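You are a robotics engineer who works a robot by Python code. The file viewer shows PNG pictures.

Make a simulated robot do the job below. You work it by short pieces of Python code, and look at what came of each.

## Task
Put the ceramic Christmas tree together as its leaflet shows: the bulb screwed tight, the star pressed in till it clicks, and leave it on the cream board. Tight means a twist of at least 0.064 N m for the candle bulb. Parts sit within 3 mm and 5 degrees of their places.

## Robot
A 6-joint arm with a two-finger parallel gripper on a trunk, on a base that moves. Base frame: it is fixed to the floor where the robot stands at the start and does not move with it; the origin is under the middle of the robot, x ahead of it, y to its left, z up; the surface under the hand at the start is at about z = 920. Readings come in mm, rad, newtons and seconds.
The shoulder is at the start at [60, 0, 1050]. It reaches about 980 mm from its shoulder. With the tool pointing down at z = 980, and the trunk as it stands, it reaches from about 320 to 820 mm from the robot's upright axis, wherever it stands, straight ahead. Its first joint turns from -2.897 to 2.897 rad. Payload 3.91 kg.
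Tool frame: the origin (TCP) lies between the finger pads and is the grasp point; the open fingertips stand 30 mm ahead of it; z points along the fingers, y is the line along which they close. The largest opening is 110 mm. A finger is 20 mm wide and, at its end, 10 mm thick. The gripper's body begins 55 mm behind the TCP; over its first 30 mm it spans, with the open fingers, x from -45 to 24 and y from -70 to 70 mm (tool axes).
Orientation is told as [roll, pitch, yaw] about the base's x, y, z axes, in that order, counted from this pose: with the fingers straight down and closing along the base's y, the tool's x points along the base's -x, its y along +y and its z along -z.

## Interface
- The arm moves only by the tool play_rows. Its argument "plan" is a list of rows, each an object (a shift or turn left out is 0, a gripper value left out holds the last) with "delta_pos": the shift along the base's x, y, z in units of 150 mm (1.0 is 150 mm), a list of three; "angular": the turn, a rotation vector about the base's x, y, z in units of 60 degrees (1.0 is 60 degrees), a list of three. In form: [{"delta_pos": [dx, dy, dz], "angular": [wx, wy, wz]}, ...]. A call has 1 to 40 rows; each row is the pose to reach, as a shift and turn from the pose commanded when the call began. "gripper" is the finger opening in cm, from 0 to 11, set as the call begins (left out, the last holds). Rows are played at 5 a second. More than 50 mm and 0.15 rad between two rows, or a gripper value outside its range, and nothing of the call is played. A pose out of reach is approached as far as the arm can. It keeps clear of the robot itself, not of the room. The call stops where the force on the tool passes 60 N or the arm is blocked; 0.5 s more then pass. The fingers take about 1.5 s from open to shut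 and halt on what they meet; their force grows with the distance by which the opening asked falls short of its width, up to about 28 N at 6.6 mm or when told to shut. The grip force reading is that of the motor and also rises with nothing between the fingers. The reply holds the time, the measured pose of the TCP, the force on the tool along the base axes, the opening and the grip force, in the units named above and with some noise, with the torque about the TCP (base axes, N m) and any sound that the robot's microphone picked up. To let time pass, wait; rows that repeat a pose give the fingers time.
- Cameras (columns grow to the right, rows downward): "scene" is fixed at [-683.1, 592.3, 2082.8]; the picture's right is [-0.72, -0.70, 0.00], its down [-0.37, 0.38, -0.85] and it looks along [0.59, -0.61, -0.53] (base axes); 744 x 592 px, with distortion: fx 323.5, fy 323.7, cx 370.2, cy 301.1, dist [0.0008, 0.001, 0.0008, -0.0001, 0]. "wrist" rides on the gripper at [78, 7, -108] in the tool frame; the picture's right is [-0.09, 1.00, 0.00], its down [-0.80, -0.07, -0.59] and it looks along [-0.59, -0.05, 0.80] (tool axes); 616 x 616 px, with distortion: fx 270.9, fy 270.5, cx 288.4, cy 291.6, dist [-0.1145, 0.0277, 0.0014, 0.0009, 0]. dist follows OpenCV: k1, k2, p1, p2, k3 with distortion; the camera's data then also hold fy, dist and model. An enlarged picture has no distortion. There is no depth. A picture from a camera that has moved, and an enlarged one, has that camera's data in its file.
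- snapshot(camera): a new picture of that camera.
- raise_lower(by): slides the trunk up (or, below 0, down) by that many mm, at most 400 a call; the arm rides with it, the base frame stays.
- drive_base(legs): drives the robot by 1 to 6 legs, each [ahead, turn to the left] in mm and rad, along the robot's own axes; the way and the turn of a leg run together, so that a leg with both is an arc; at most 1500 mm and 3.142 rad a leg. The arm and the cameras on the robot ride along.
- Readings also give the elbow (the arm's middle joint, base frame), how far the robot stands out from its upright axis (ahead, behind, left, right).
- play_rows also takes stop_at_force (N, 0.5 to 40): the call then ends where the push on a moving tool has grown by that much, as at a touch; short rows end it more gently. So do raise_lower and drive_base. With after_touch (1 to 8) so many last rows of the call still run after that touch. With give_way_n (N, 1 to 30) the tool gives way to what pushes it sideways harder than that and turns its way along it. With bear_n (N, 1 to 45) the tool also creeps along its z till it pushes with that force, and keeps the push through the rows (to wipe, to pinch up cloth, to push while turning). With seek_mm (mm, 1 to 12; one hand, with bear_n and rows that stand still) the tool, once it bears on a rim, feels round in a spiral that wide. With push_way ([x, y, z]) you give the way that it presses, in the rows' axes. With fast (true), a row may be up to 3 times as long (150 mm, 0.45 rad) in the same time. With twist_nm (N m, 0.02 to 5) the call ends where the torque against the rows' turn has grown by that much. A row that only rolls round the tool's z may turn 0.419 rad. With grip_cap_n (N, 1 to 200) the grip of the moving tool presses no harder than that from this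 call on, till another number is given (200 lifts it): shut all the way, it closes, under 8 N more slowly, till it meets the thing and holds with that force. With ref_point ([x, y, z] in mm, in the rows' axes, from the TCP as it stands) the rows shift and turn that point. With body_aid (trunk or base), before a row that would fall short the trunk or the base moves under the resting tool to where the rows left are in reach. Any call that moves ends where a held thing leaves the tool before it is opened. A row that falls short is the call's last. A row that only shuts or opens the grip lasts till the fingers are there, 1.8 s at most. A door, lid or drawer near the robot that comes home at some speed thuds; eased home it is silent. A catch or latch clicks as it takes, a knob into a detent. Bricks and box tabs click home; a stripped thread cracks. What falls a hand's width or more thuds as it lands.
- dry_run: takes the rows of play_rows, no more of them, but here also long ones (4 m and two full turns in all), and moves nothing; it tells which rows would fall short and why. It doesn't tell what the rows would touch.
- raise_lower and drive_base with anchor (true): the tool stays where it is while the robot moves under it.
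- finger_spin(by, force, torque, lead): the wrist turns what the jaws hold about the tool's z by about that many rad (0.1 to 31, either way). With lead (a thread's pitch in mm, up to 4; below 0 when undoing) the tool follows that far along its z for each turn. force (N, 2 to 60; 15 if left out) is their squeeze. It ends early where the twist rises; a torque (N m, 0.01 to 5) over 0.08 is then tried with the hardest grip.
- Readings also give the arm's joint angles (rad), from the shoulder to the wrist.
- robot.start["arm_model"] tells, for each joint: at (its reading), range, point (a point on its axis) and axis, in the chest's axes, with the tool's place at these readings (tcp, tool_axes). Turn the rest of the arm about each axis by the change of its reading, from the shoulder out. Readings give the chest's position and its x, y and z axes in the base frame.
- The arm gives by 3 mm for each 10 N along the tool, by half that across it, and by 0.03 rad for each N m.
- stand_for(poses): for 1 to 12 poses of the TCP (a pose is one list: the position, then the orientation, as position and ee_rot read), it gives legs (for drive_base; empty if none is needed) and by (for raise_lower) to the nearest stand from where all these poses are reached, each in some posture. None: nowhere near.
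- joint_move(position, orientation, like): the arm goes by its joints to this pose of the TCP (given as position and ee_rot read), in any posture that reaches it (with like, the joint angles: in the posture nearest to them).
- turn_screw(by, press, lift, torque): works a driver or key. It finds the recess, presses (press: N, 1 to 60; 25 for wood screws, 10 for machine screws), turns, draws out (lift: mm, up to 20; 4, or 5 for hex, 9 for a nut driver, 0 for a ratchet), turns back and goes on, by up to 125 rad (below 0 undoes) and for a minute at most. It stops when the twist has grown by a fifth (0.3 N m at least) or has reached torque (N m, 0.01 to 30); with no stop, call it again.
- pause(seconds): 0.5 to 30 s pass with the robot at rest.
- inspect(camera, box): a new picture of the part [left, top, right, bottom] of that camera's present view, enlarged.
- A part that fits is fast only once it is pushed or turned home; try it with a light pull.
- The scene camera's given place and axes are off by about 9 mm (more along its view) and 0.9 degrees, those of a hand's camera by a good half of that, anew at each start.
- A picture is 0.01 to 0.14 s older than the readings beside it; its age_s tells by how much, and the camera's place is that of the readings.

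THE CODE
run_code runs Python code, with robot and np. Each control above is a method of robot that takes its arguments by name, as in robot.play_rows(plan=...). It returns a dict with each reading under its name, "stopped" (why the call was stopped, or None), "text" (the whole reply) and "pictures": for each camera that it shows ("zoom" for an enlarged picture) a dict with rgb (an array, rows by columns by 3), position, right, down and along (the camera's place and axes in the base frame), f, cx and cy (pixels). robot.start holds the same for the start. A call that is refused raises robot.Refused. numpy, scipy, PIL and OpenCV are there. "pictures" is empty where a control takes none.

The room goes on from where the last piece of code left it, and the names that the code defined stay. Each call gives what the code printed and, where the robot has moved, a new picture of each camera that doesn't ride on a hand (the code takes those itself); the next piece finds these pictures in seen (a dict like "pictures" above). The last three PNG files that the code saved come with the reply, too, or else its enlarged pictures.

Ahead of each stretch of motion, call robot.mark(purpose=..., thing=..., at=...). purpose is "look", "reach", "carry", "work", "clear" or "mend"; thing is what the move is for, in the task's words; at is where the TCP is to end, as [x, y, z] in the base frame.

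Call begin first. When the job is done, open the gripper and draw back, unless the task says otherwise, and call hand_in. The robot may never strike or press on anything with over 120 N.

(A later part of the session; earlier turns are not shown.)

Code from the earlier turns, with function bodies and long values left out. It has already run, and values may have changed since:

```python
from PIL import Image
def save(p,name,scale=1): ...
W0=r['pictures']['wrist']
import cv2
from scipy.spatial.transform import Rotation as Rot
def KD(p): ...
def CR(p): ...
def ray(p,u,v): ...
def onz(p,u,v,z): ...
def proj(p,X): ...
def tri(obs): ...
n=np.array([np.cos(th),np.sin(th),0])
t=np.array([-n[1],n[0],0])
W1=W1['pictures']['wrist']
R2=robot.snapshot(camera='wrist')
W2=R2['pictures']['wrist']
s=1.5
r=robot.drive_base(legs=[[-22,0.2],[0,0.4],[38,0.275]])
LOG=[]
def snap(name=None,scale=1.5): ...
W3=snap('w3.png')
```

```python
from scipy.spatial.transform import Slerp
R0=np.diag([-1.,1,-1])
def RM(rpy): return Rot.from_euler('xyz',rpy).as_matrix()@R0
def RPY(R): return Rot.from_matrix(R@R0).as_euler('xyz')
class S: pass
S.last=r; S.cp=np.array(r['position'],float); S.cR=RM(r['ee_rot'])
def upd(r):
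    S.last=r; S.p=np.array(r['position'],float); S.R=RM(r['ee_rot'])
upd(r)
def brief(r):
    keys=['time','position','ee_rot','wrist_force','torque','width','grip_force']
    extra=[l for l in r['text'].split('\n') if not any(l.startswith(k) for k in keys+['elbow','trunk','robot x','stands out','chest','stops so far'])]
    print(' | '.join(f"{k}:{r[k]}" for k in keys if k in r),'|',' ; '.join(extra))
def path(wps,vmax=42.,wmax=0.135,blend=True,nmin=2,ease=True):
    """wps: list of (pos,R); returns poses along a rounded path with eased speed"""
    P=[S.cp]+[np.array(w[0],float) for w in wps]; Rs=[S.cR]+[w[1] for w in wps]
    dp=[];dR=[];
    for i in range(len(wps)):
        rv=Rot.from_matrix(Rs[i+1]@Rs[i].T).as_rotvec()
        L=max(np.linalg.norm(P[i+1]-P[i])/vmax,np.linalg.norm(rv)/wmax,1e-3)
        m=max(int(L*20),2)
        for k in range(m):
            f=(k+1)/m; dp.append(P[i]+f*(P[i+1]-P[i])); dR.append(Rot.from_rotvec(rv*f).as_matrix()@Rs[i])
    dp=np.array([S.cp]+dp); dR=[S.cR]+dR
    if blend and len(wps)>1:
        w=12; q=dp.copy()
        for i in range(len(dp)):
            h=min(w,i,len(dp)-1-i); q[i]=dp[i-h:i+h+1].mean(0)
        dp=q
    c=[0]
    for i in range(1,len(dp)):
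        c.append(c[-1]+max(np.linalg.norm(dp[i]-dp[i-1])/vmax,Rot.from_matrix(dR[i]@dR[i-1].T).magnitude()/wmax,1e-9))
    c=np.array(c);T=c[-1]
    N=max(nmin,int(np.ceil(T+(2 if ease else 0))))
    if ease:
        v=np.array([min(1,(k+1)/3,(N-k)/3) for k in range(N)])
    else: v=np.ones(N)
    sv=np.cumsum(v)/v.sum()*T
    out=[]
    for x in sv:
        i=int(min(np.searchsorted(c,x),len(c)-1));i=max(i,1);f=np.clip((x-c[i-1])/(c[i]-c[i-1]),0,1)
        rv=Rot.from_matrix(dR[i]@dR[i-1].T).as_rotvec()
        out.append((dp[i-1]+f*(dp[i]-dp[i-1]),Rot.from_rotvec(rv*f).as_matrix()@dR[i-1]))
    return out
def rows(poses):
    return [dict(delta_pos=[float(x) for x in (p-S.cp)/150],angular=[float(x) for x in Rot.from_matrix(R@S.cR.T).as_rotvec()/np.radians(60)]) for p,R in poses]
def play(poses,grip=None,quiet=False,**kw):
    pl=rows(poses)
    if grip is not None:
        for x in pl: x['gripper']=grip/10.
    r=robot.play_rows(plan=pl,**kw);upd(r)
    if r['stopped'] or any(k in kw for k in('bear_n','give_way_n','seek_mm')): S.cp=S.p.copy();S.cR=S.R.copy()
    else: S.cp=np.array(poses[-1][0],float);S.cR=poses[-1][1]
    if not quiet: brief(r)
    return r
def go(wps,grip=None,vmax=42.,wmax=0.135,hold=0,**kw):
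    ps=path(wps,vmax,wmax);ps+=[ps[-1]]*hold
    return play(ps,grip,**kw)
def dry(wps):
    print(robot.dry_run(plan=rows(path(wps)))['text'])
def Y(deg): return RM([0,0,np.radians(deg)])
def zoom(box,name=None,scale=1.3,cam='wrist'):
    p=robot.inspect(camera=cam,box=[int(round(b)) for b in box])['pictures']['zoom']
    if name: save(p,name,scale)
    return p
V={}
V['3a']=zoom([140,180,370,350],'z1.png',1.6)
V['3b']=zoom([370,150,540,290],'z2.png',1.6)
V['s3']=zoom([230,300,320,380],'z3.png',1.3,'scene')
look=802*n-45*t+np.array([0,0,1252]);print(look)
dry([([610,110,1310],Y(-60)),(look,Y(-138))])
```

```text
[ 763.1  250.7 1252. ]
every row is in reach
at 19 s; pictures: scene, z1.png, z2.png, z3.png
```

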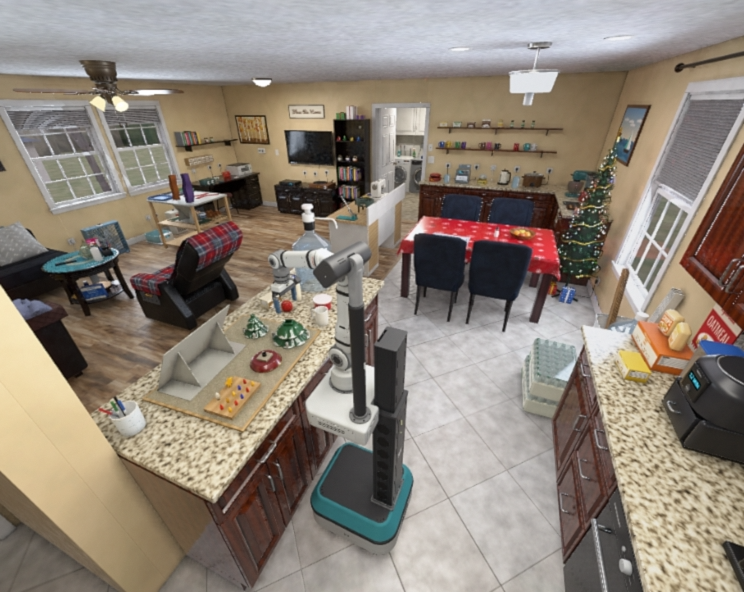

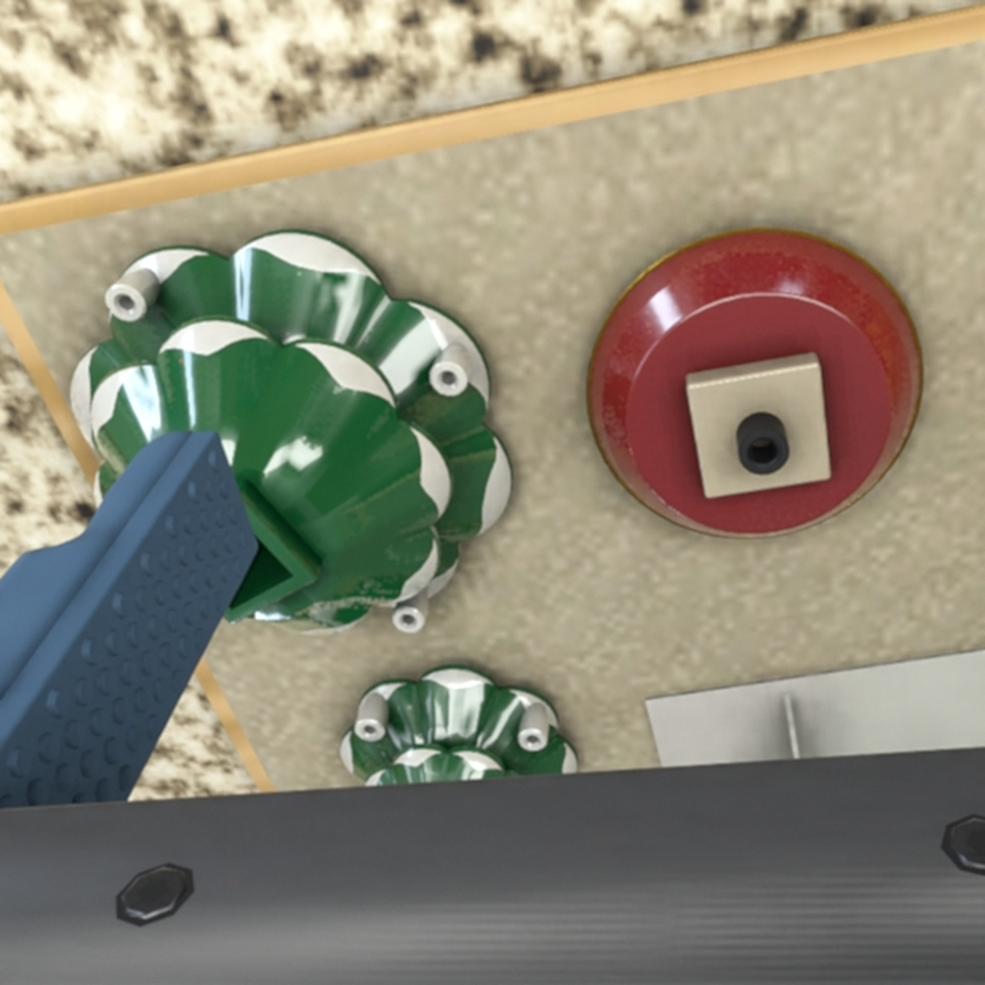

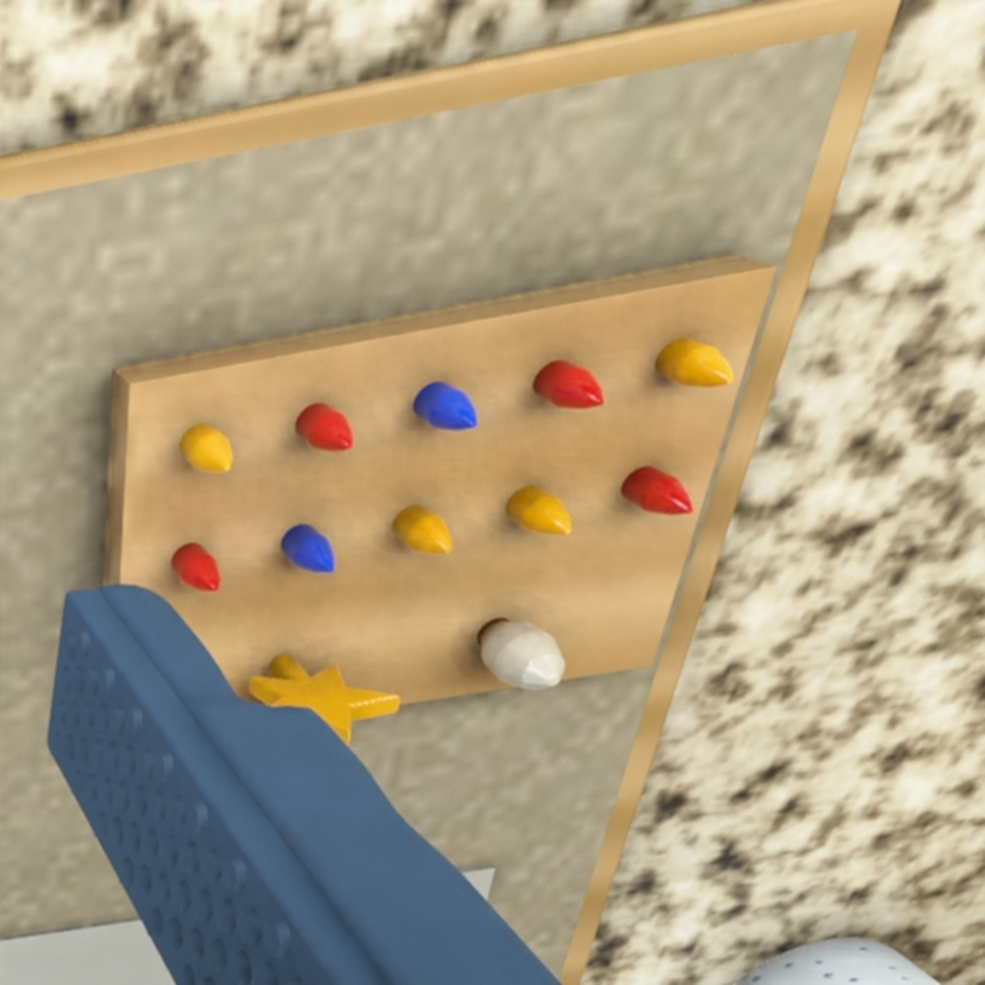

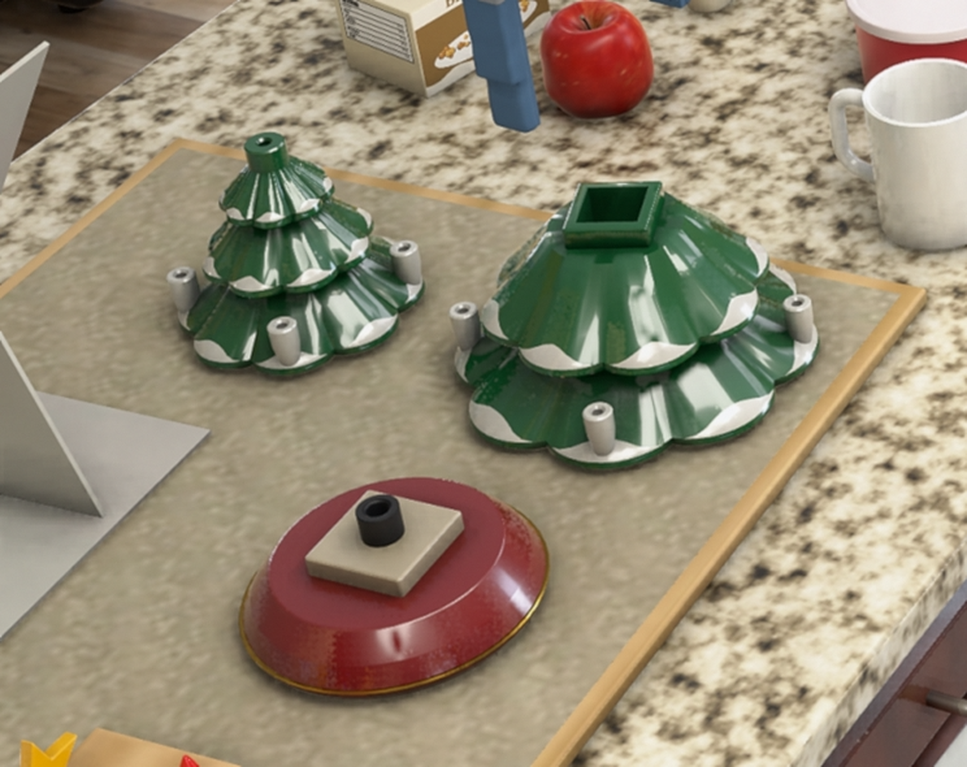

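```python
robot.mark(purpose='look',thing='leaflet',at=[float(x) for x in look])
r=go([([625,105,1300],Y(-55))])
W4=snap('w4.png')
```

```text
time:21.7 | position:[624.8, 104.9, 1297.3] | ee_rot:[-0.001, -0.002, -0.958] | wrist_force:[0.2, 0.6, 0.0] | torque:[0.0, -0.03, -0.02] | width:109.7 | grip_force:0.0 | joint angles: [-0.03, 0.311, 0.0, 1.496, -0.003, 1.337, 1.344] ; joints allow a turn about the tool's z of: [1.571, -4.363]
at 22 s; pictures: scene, w4.png
```

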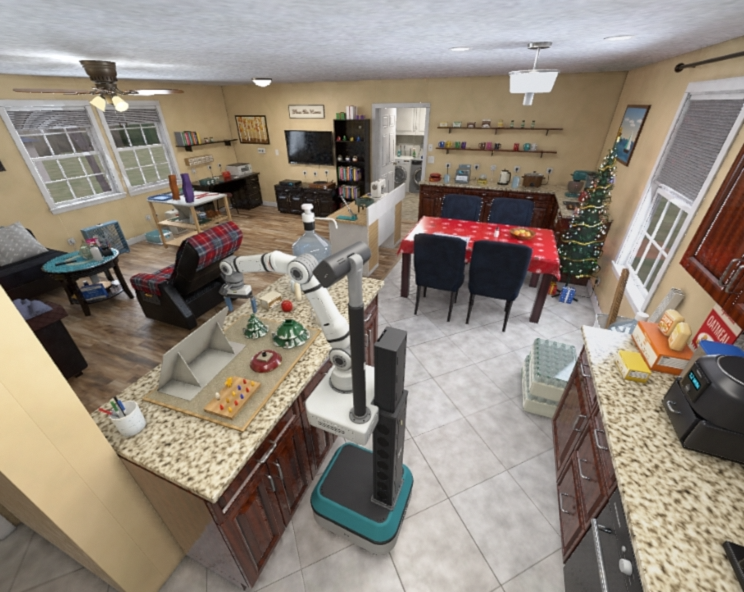

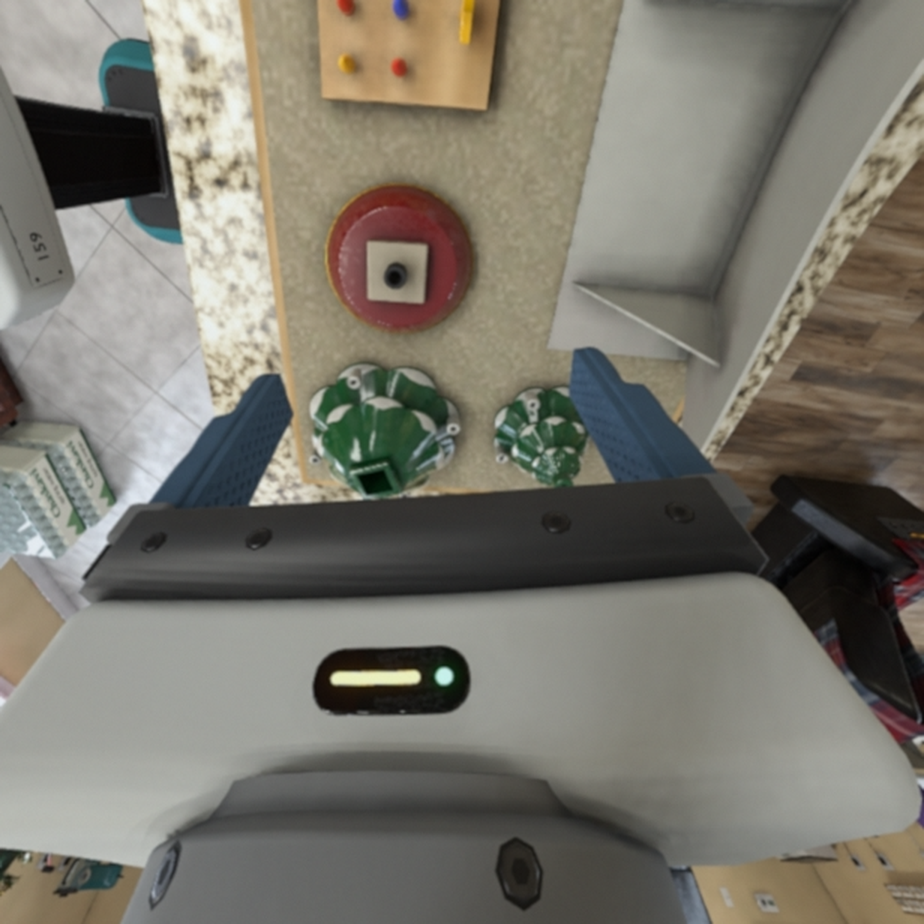

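```python
V['4a']=zoom([190,215,400,345],'z1.png',1.6)
V['4b']=zoom([200,110,330,235],'z2.png',1.6)
V['4c']=zoom([200,0,350,90],'z3.png',1.6)
s=1.5
def plane(p,a,b):
    o,d1=ray(p,a[0]/s,a[1]/s);o,d2=ray(p,b[0]/s,b[1]/s);m=np.cross(d1,d2);m/=np.linalg.norm(m);return m,m@o
m1,c1=plane(W4,(920,75),(712,432));m2,c2=plane(W1,(785,589),(920,556))
dirn=np.cross(m1,m2);dirn/=np.linalg.norm(dirn);print('dir',dirn*100)
for tt in (-200,0,150):
    X=np.linalg.solve(np.array([m1,m2,t]),[c1,c2,tt]);print(X,X@n)
for u,v in [(549,348),(577,283),(621,5),(714,293),(845,8)]:
    X=onz(W4,u/s,v/s,932);print(X,X@n,X@t)
print(tri([(W4,549/s,348/s),(W3,436/s,469/s)]))
print(tri([(W4,395/s,277/s),(W3,477/s,379/s),(W1,540/s,410/s),(W2,902/s,211/s)]))
```

```text
dir [-51.3  85.3   9.4]
[ 849.8  118.2 1179.3] 834.3665628070041
[ 745.4  292.1 1198.6] 800.5458909579075
[ 667.   422.5 1213. ] 775.1803870710852
[819.2  61.9 932. ] 785.3138577528606 -241.2781711461065
[795.5 143.7 932. ] 793.1125887925156 -156.44148402748255
[669.1 353.7 932. ] 752.0423355873555 85.20152488194834
[947.8 225.8 932. ] 964.8914986702019 -135.5800921589562
[838.  446.2 932. ] 943.0510581846024 109.64784678756509
(array([815.8,  63.8, 936. ]), array([1.6, 1.6]))
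(array([607.4,  59.7, 995.2]), array([0.3, 2.2, 1.1, 1.7]))
at 22 s; pictures: z1.png, z2.png, z3.png
```

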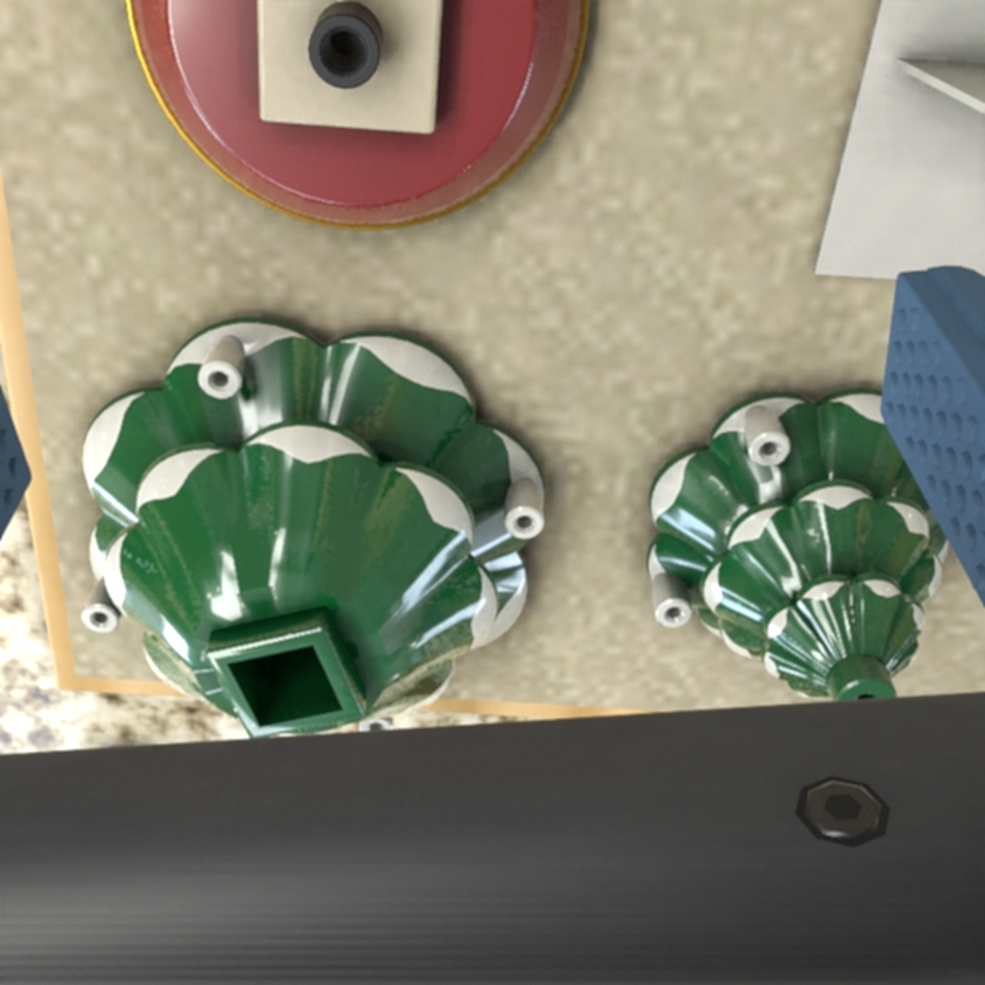

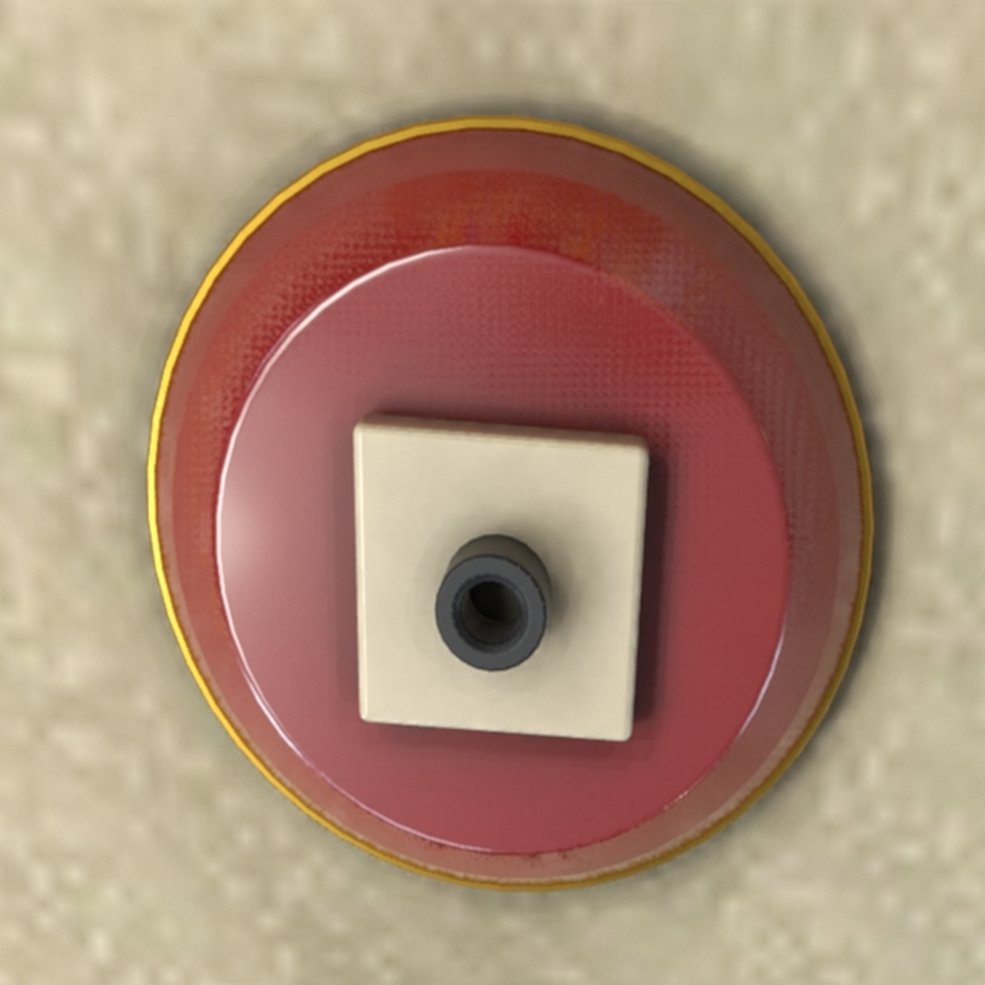

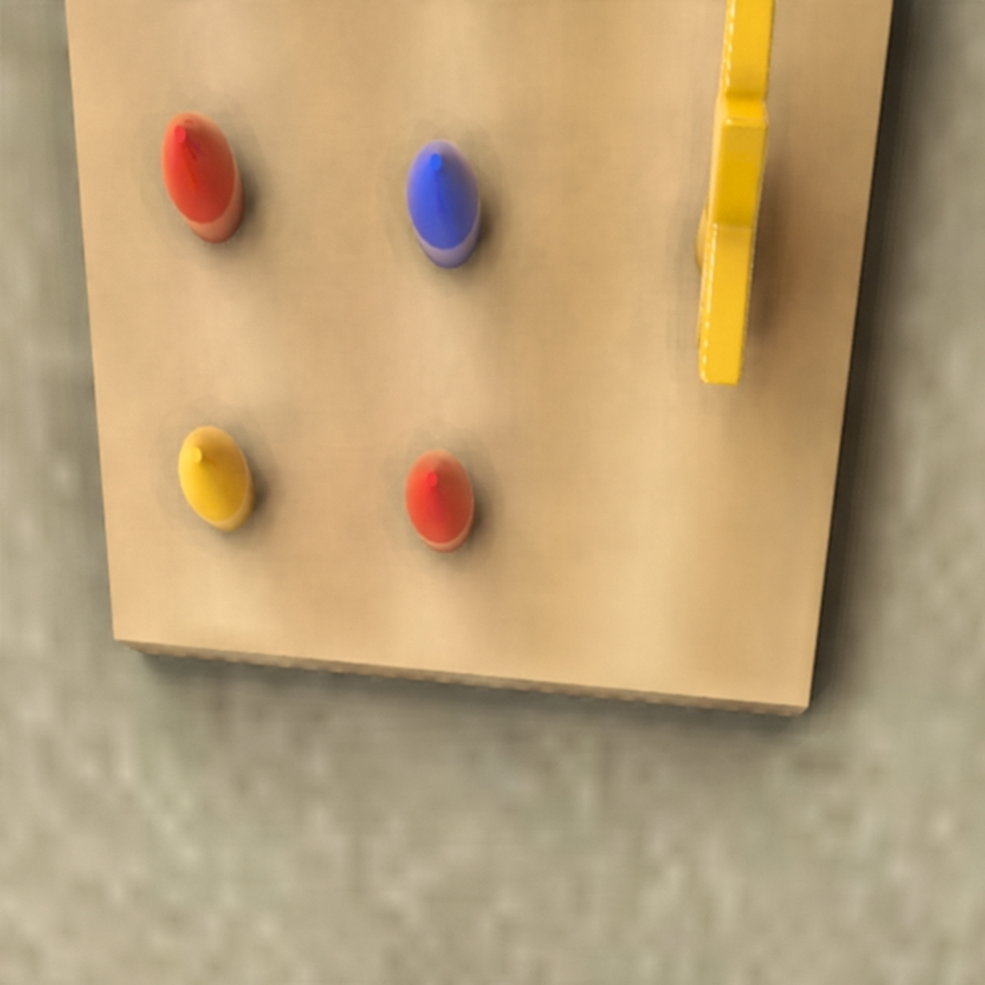

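```python
look=803*n-45*t+np.array([0,0,1264]);n2=np.array([np.cos(.45),np.sin(.45),0]);t2=np.array([-n2[1],n2[0],0])
RL=Rot.from_rotvec(-t2*np.radians(4)).as_matrix()@Y(-137)
look=look+n2*12
print(look,RL[:,2]*100)
d=robot.dry_run(plan=rows(path([(look,RL)])));print(d['text'])
if 'every row' in d['text']:
    robot.mark(purpose='look',thing='leaflet',at=[float(x) for x in look])
    r=go([(look,RL)])
    W5=snap('w5.png')
```

```text
[ 774.9  256.3 1264. ] [  6.3   3.  -99.8]
every row is in reach
time:24.9 | position:[774.6, 256.0, 1263.9] | ee_rot:[0.022, 0.066, -2.392] | wrist_force:[-0.4, 0.1, 0.4] | torque:[-0.01, 0.0, -0.01] | width:109.7 | grip_force:0.1 | joint angles: [-0.147, 0.981, 0.0, 0.436, -0.007, 1.655, 2.894] ; joints allow a turn about the tool's z of: [0.0, -5.76]
at 25 s; pictures: scene, w5.png
```

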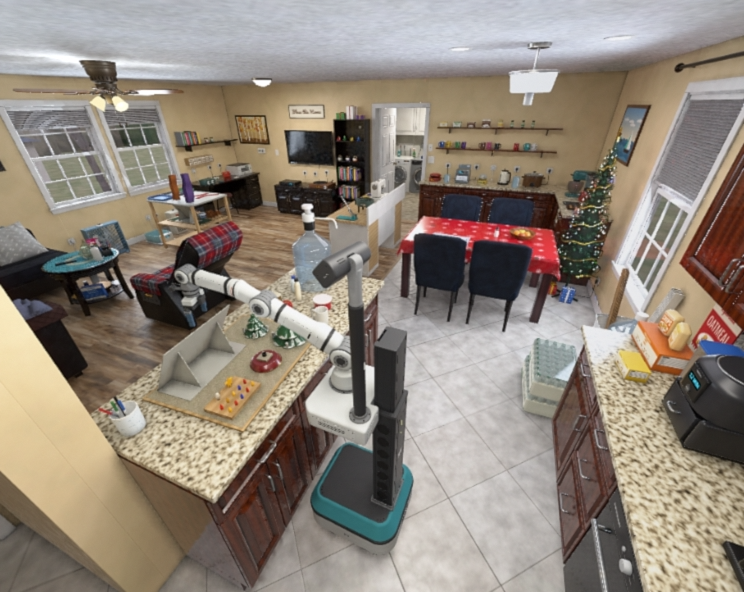

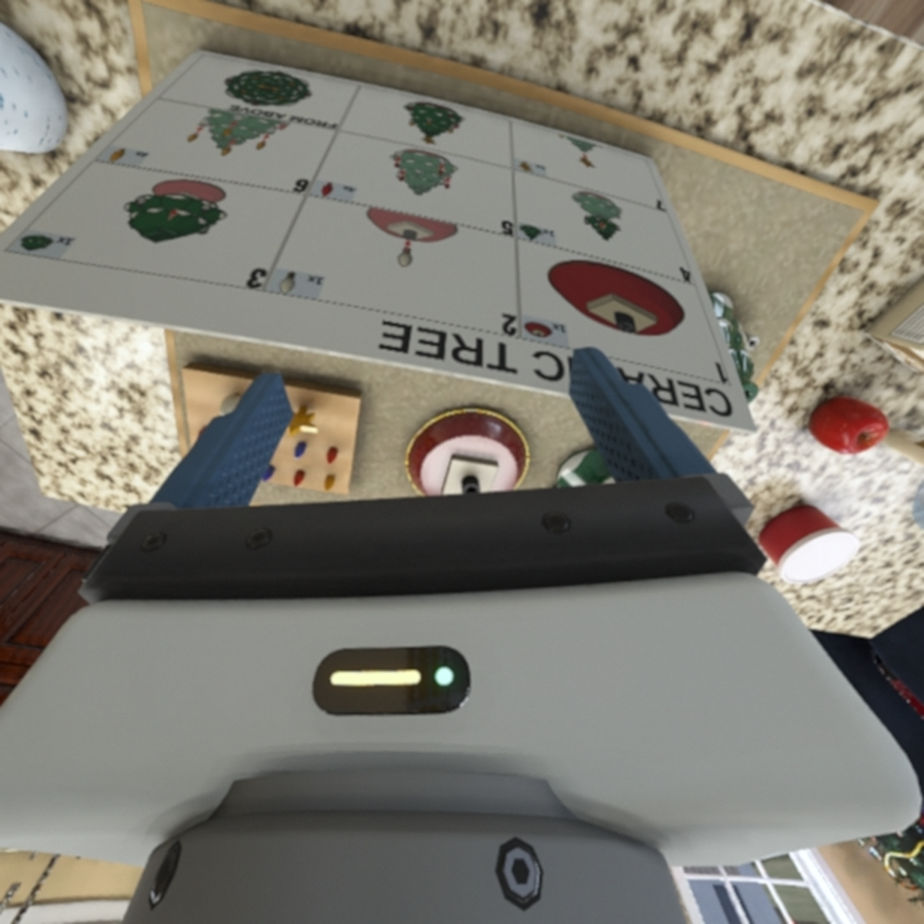

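```python
s=1.5
BL=onz(W5,652/s,160/s,938);BR=onz(W5,200/s,51/s,938);TL=onz(W5,753/s,430/s,1197)
print(BL,BR,TL,np.linalg.norm(BR-BL),np.linalg.norm(TL-BL),(BR-BL)@(TL-BL)/np.linalg.norm(BR-BL))
ex=(BR-BL);Wd=np.linalg.norm(ex);ex/=Wd;ey=BL-TL;Hd=np.linalg.norm(ey);ey/=Hd
def rect(p,x0,x1,y0,y1,k):
    xs,ys=np.meshgrid(np.arange(x0,x1,1/k),np.arange(y0,y1,1/k))
    X=TL+xs[...,None]*ex+ys[...,None]*ey
    uv=proj(p,X.reshape(-1,3)).reshape(xs.shape+(2,)).astype('float32')
    return cv2.remap(np.asarray(p['rgb']).astype('uint8'),uv[...,0],uv[...,1],cv2.INTER_CUBIC)
k=6;cells={}
ys=[30,120,210,Hd];xs=[0,Wd/3,2*Wd/3,Wd]
for i in range(3):
  row=[]
  for j in range(3):
    c=np.array([TL+x*ex+y*ey for x in xs[j:j+2] for y in ys[i:i+2]]);uv=proj(W5,c)
    lo=np.clip(uv.min(0)-3,0,615);hi=np.clip(uv.max(0)+3,0,615)
    p=zoom([lo[0],lo[1],hi[0],hi[1]]);cells[i,j]=p
    row.append(rect(p,xs[j],xs[j+1],ys[i],ys[i+1],4))
  im=np.hstack(row);im=np.clip(im*1.45,0,255).astype('uint8');Image.fromarray(im).save(f'L{i}.png')
```

```text
[988.3 150.3 938. ] [803.4 522.6 938. ] [ 855.1   87.7 1197. ] 415.71964340333153 297.91405364182395 3.204978779874511
at 25 s; pictures: L0.png, L1.png, L2.png
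```

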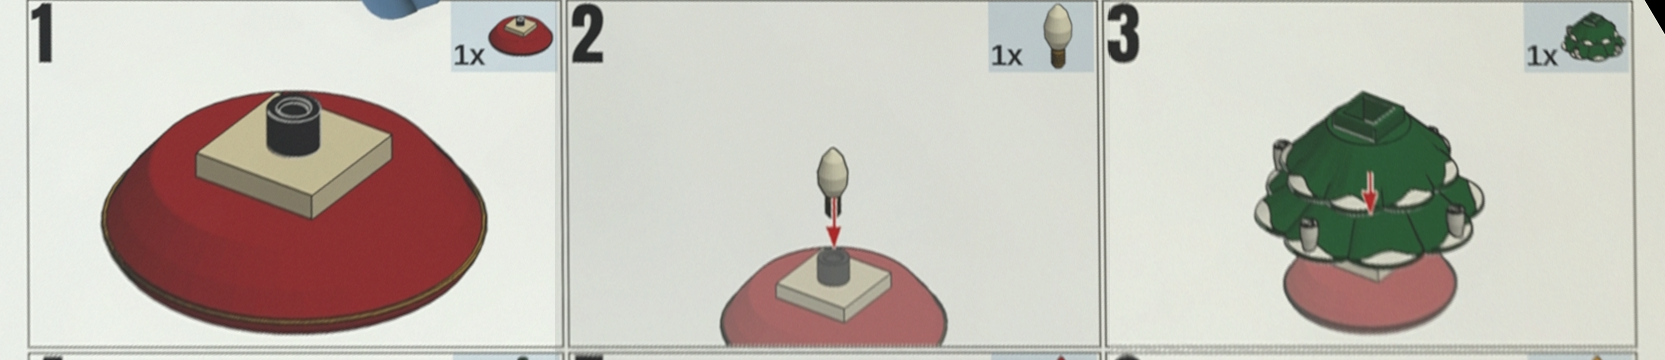

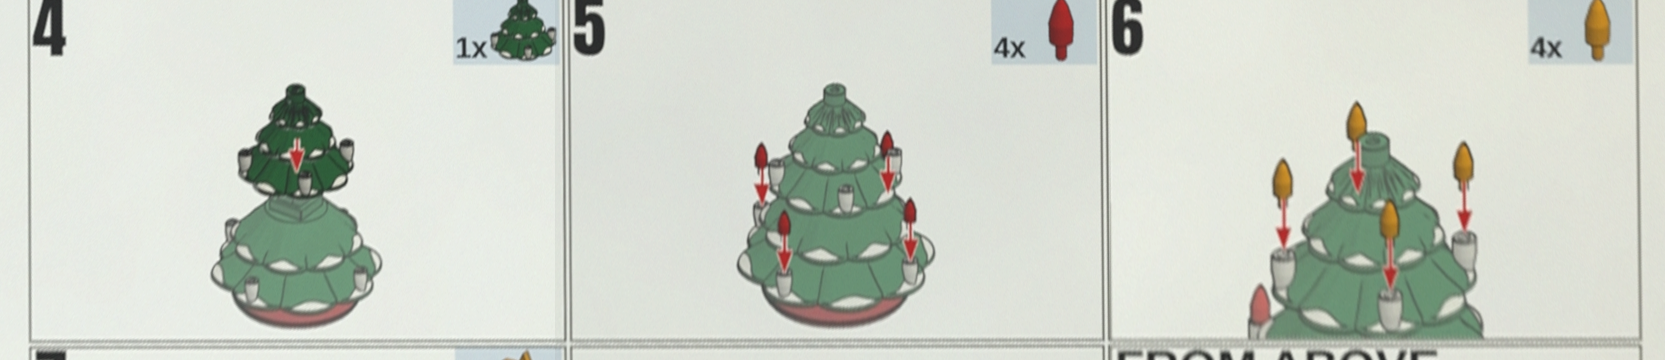

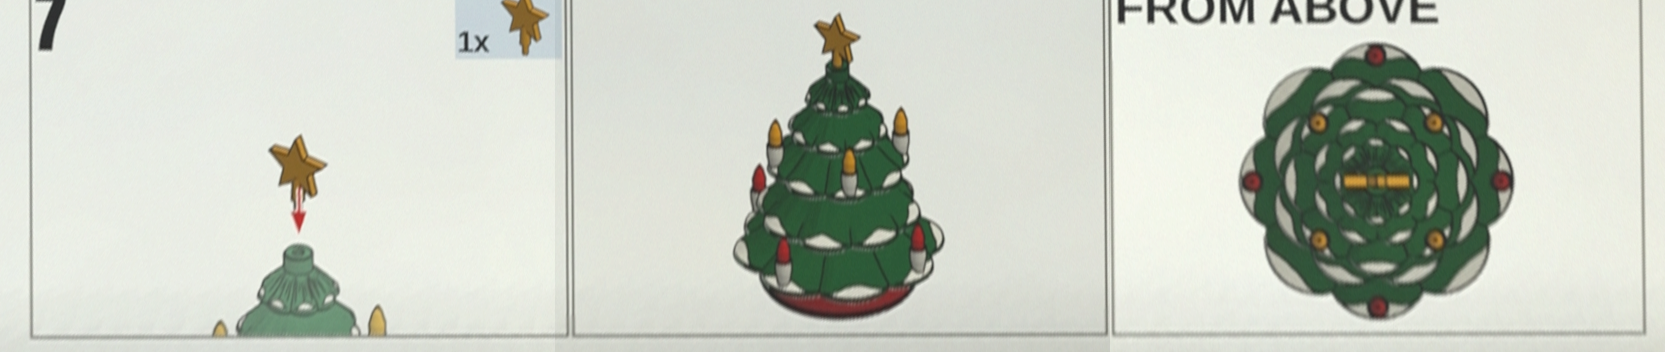

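```python
def det(x0,x1,y0,y1,k):
    c=np.array([TL+x*ex+y*ey for x in (x0,x1) for y in (y0,y1)]);uv=proj(W5,c)
    lo=np.clip(uv.min(0)-1,0,615);hi=np.clip(uv.max(0)+1,0,615)
    p=zoom([lo[0],lo[1],hi[0],hi[1]])
    return np.clip(rect(p,x0,x1,y0,y1,k)*1.5,0,255).astype('uint8')
D={}
D['bulb']=det(250,275,28,50,24);D['red']=det(250,275,116,138,24);D['star']=det(116,141,205,227,24)
Image.fromarray(np.hstack([D['bulb'],D['red'],D['star']])).save('L0.png')
D['s3']=det(305,380,45,118,10);D['s4']=det(40,115,135,208,10)
Image.fromarray(np.hstack([D['s3'],D['s4']])).save('L1.png')
D['fin']=det(170,250,210,294,10);D['above']=det(304,384,210,294,10)
Image.fromarray(np.hstack([D['fin'],D['above']])).save('L2.png')
D['s2']=det(175,245,60,118,12);D['s1']=det(20,130,45,118,10);D['s7']=det(50,100,238,296,12);D['s6']=det(305,380,140,208,10);D['s5']=det(175,245,135,208,10)
V['5a']=zoom([110,235,250,335]);V['5b']=zoom([262,262,362,335])
```

```text
at 25 s; pictures: L0.png, L1.png, L2.png
```

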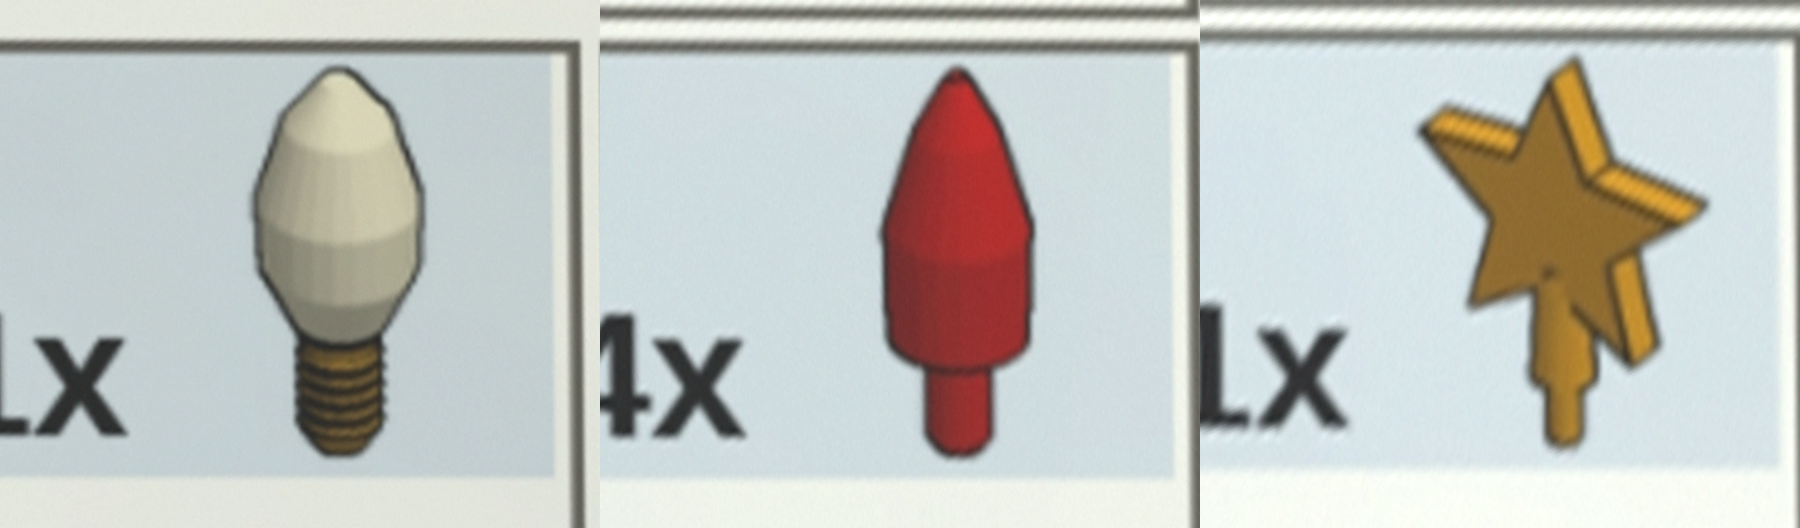

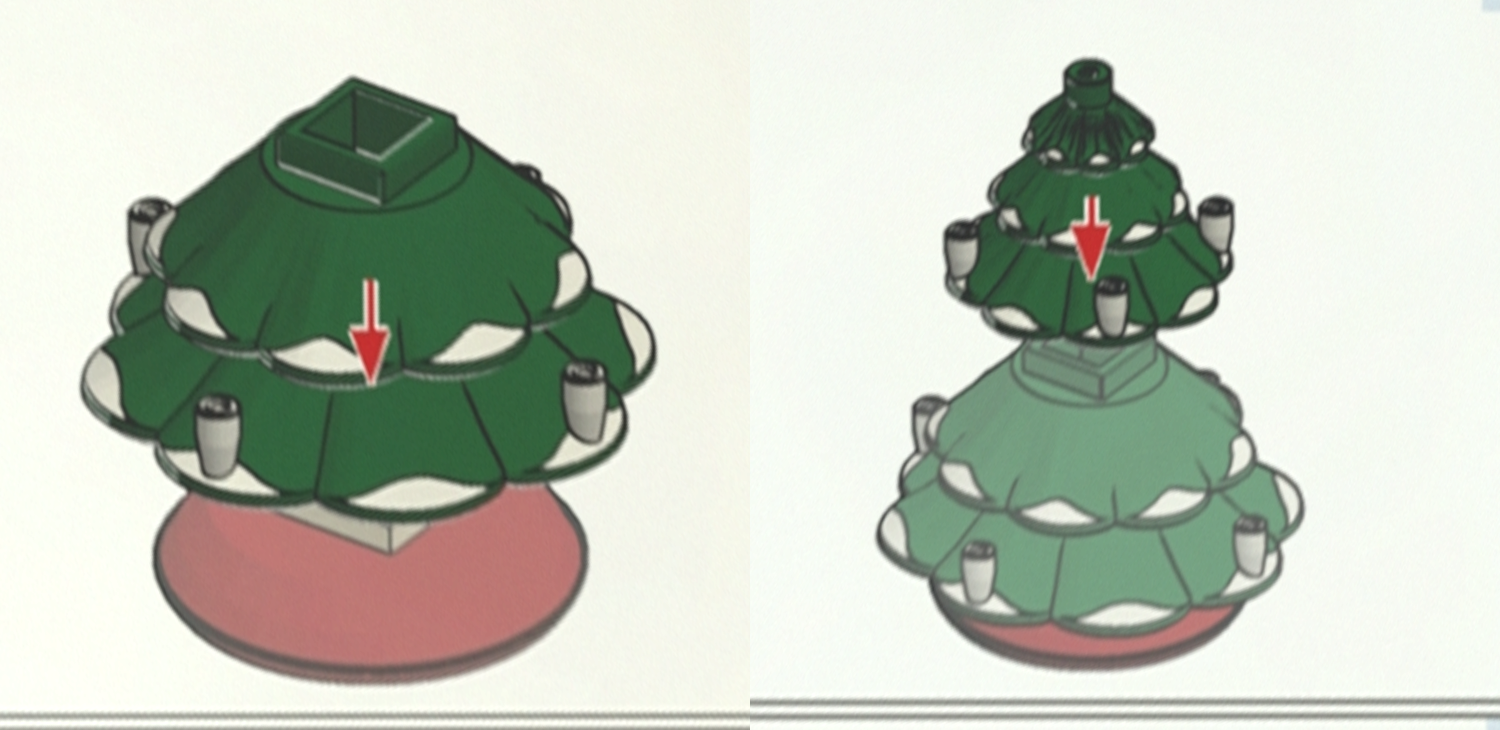

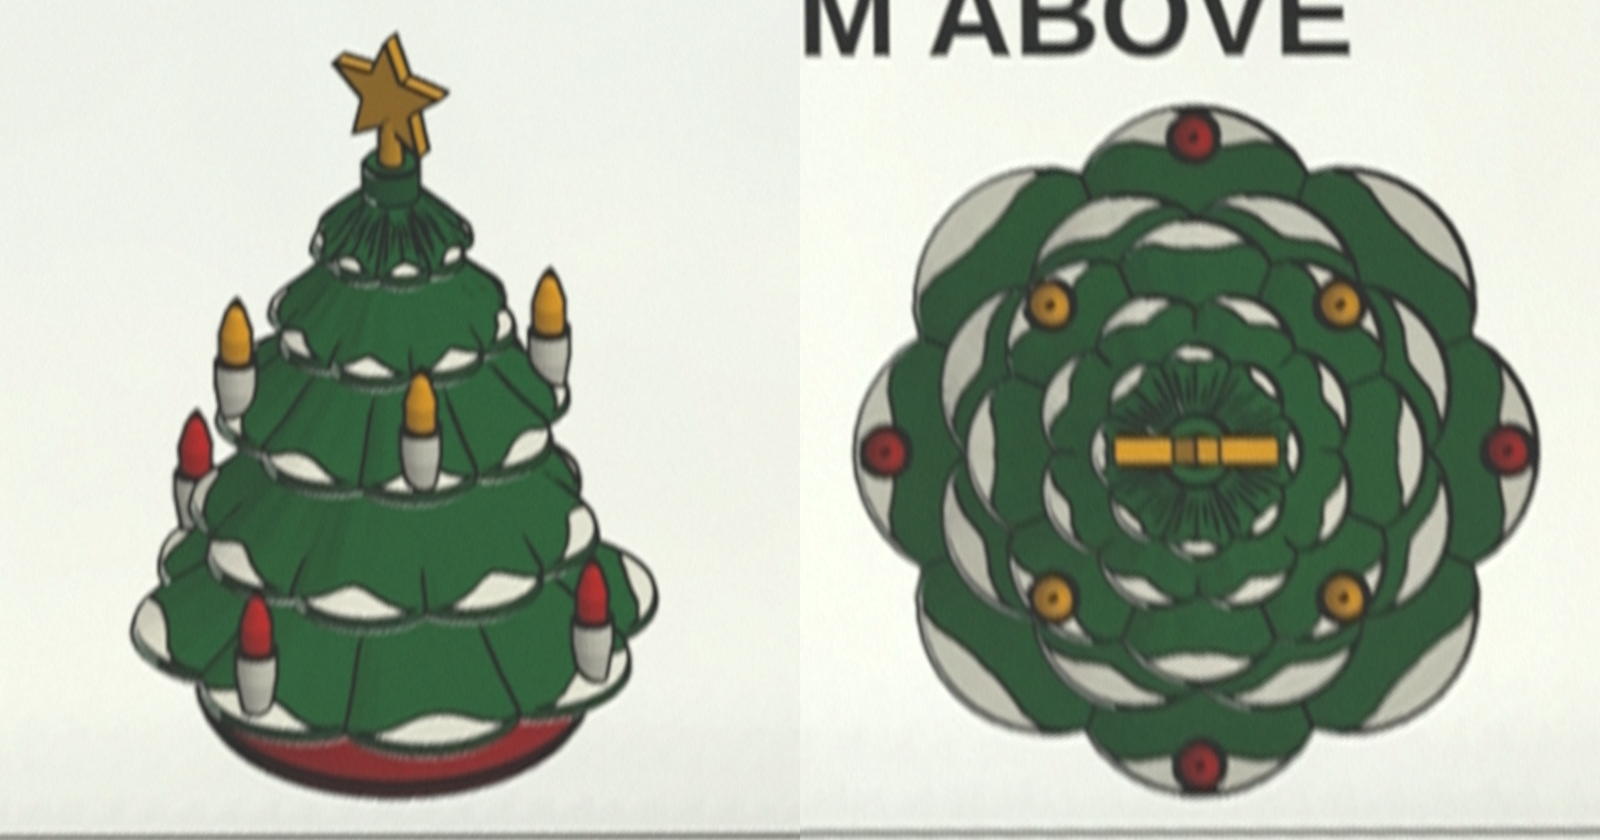

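```python
Image.fromarray(np.hstack([D['s5'],D['s1']])).save('L0.png')
save(V['5a'],'z1.png',1.6);save(V['5b'],'z2.png',1.6)
for k_,p in V.items(): print(k_,p['f'],p['cx'],p['cy'],p['rgb'].shape,p['position'],p['along']*100)
```

```text
3a 691.9 401.3 381.6 (616, 616, 3) [ 392.8  -56.1 1437.1] [ 57.7  15.7 -80.2]
3b 839.1 -255.3 557.3 (616, 616, 3) [ 392.8  -56.1 1437.1] [ 57.7  15.7 -80.2]
s3 2388.3 1074.5 8.4 (590, 744, 3) [-683.1  592.3 2082.8] [ 58.8 -60.7 -53.4]
4a 773.1 288.2 342.8 (616, 616, 3) [ 586.9  172.3 1406.4] [ 29.6 -51.8 -80.2]
4b 1204.9 420.8 867.6 (616, 616, 3) [ 586.9  172.3 1406.4] [ 29.6 -51.8 -80.2]
4c 983.7 365.0 1301.8 (616, 616, 3) [ 586.9  172.3 1406.4] [ 29.6 -51.8 -80.2]
5a 1109.3 773.7 337.7 (616, 616, 3) [ 831.   302.1 1377.2] [-41.8 -34.2 -84.2]
5b 1654.9 161.8 265.5 (616, 616, 3) [ 831.   302.1 1377.2] [-41.8 -34.2 -84.2]
at 25 s; pictures: L0.png, z1.png, z2.png
```

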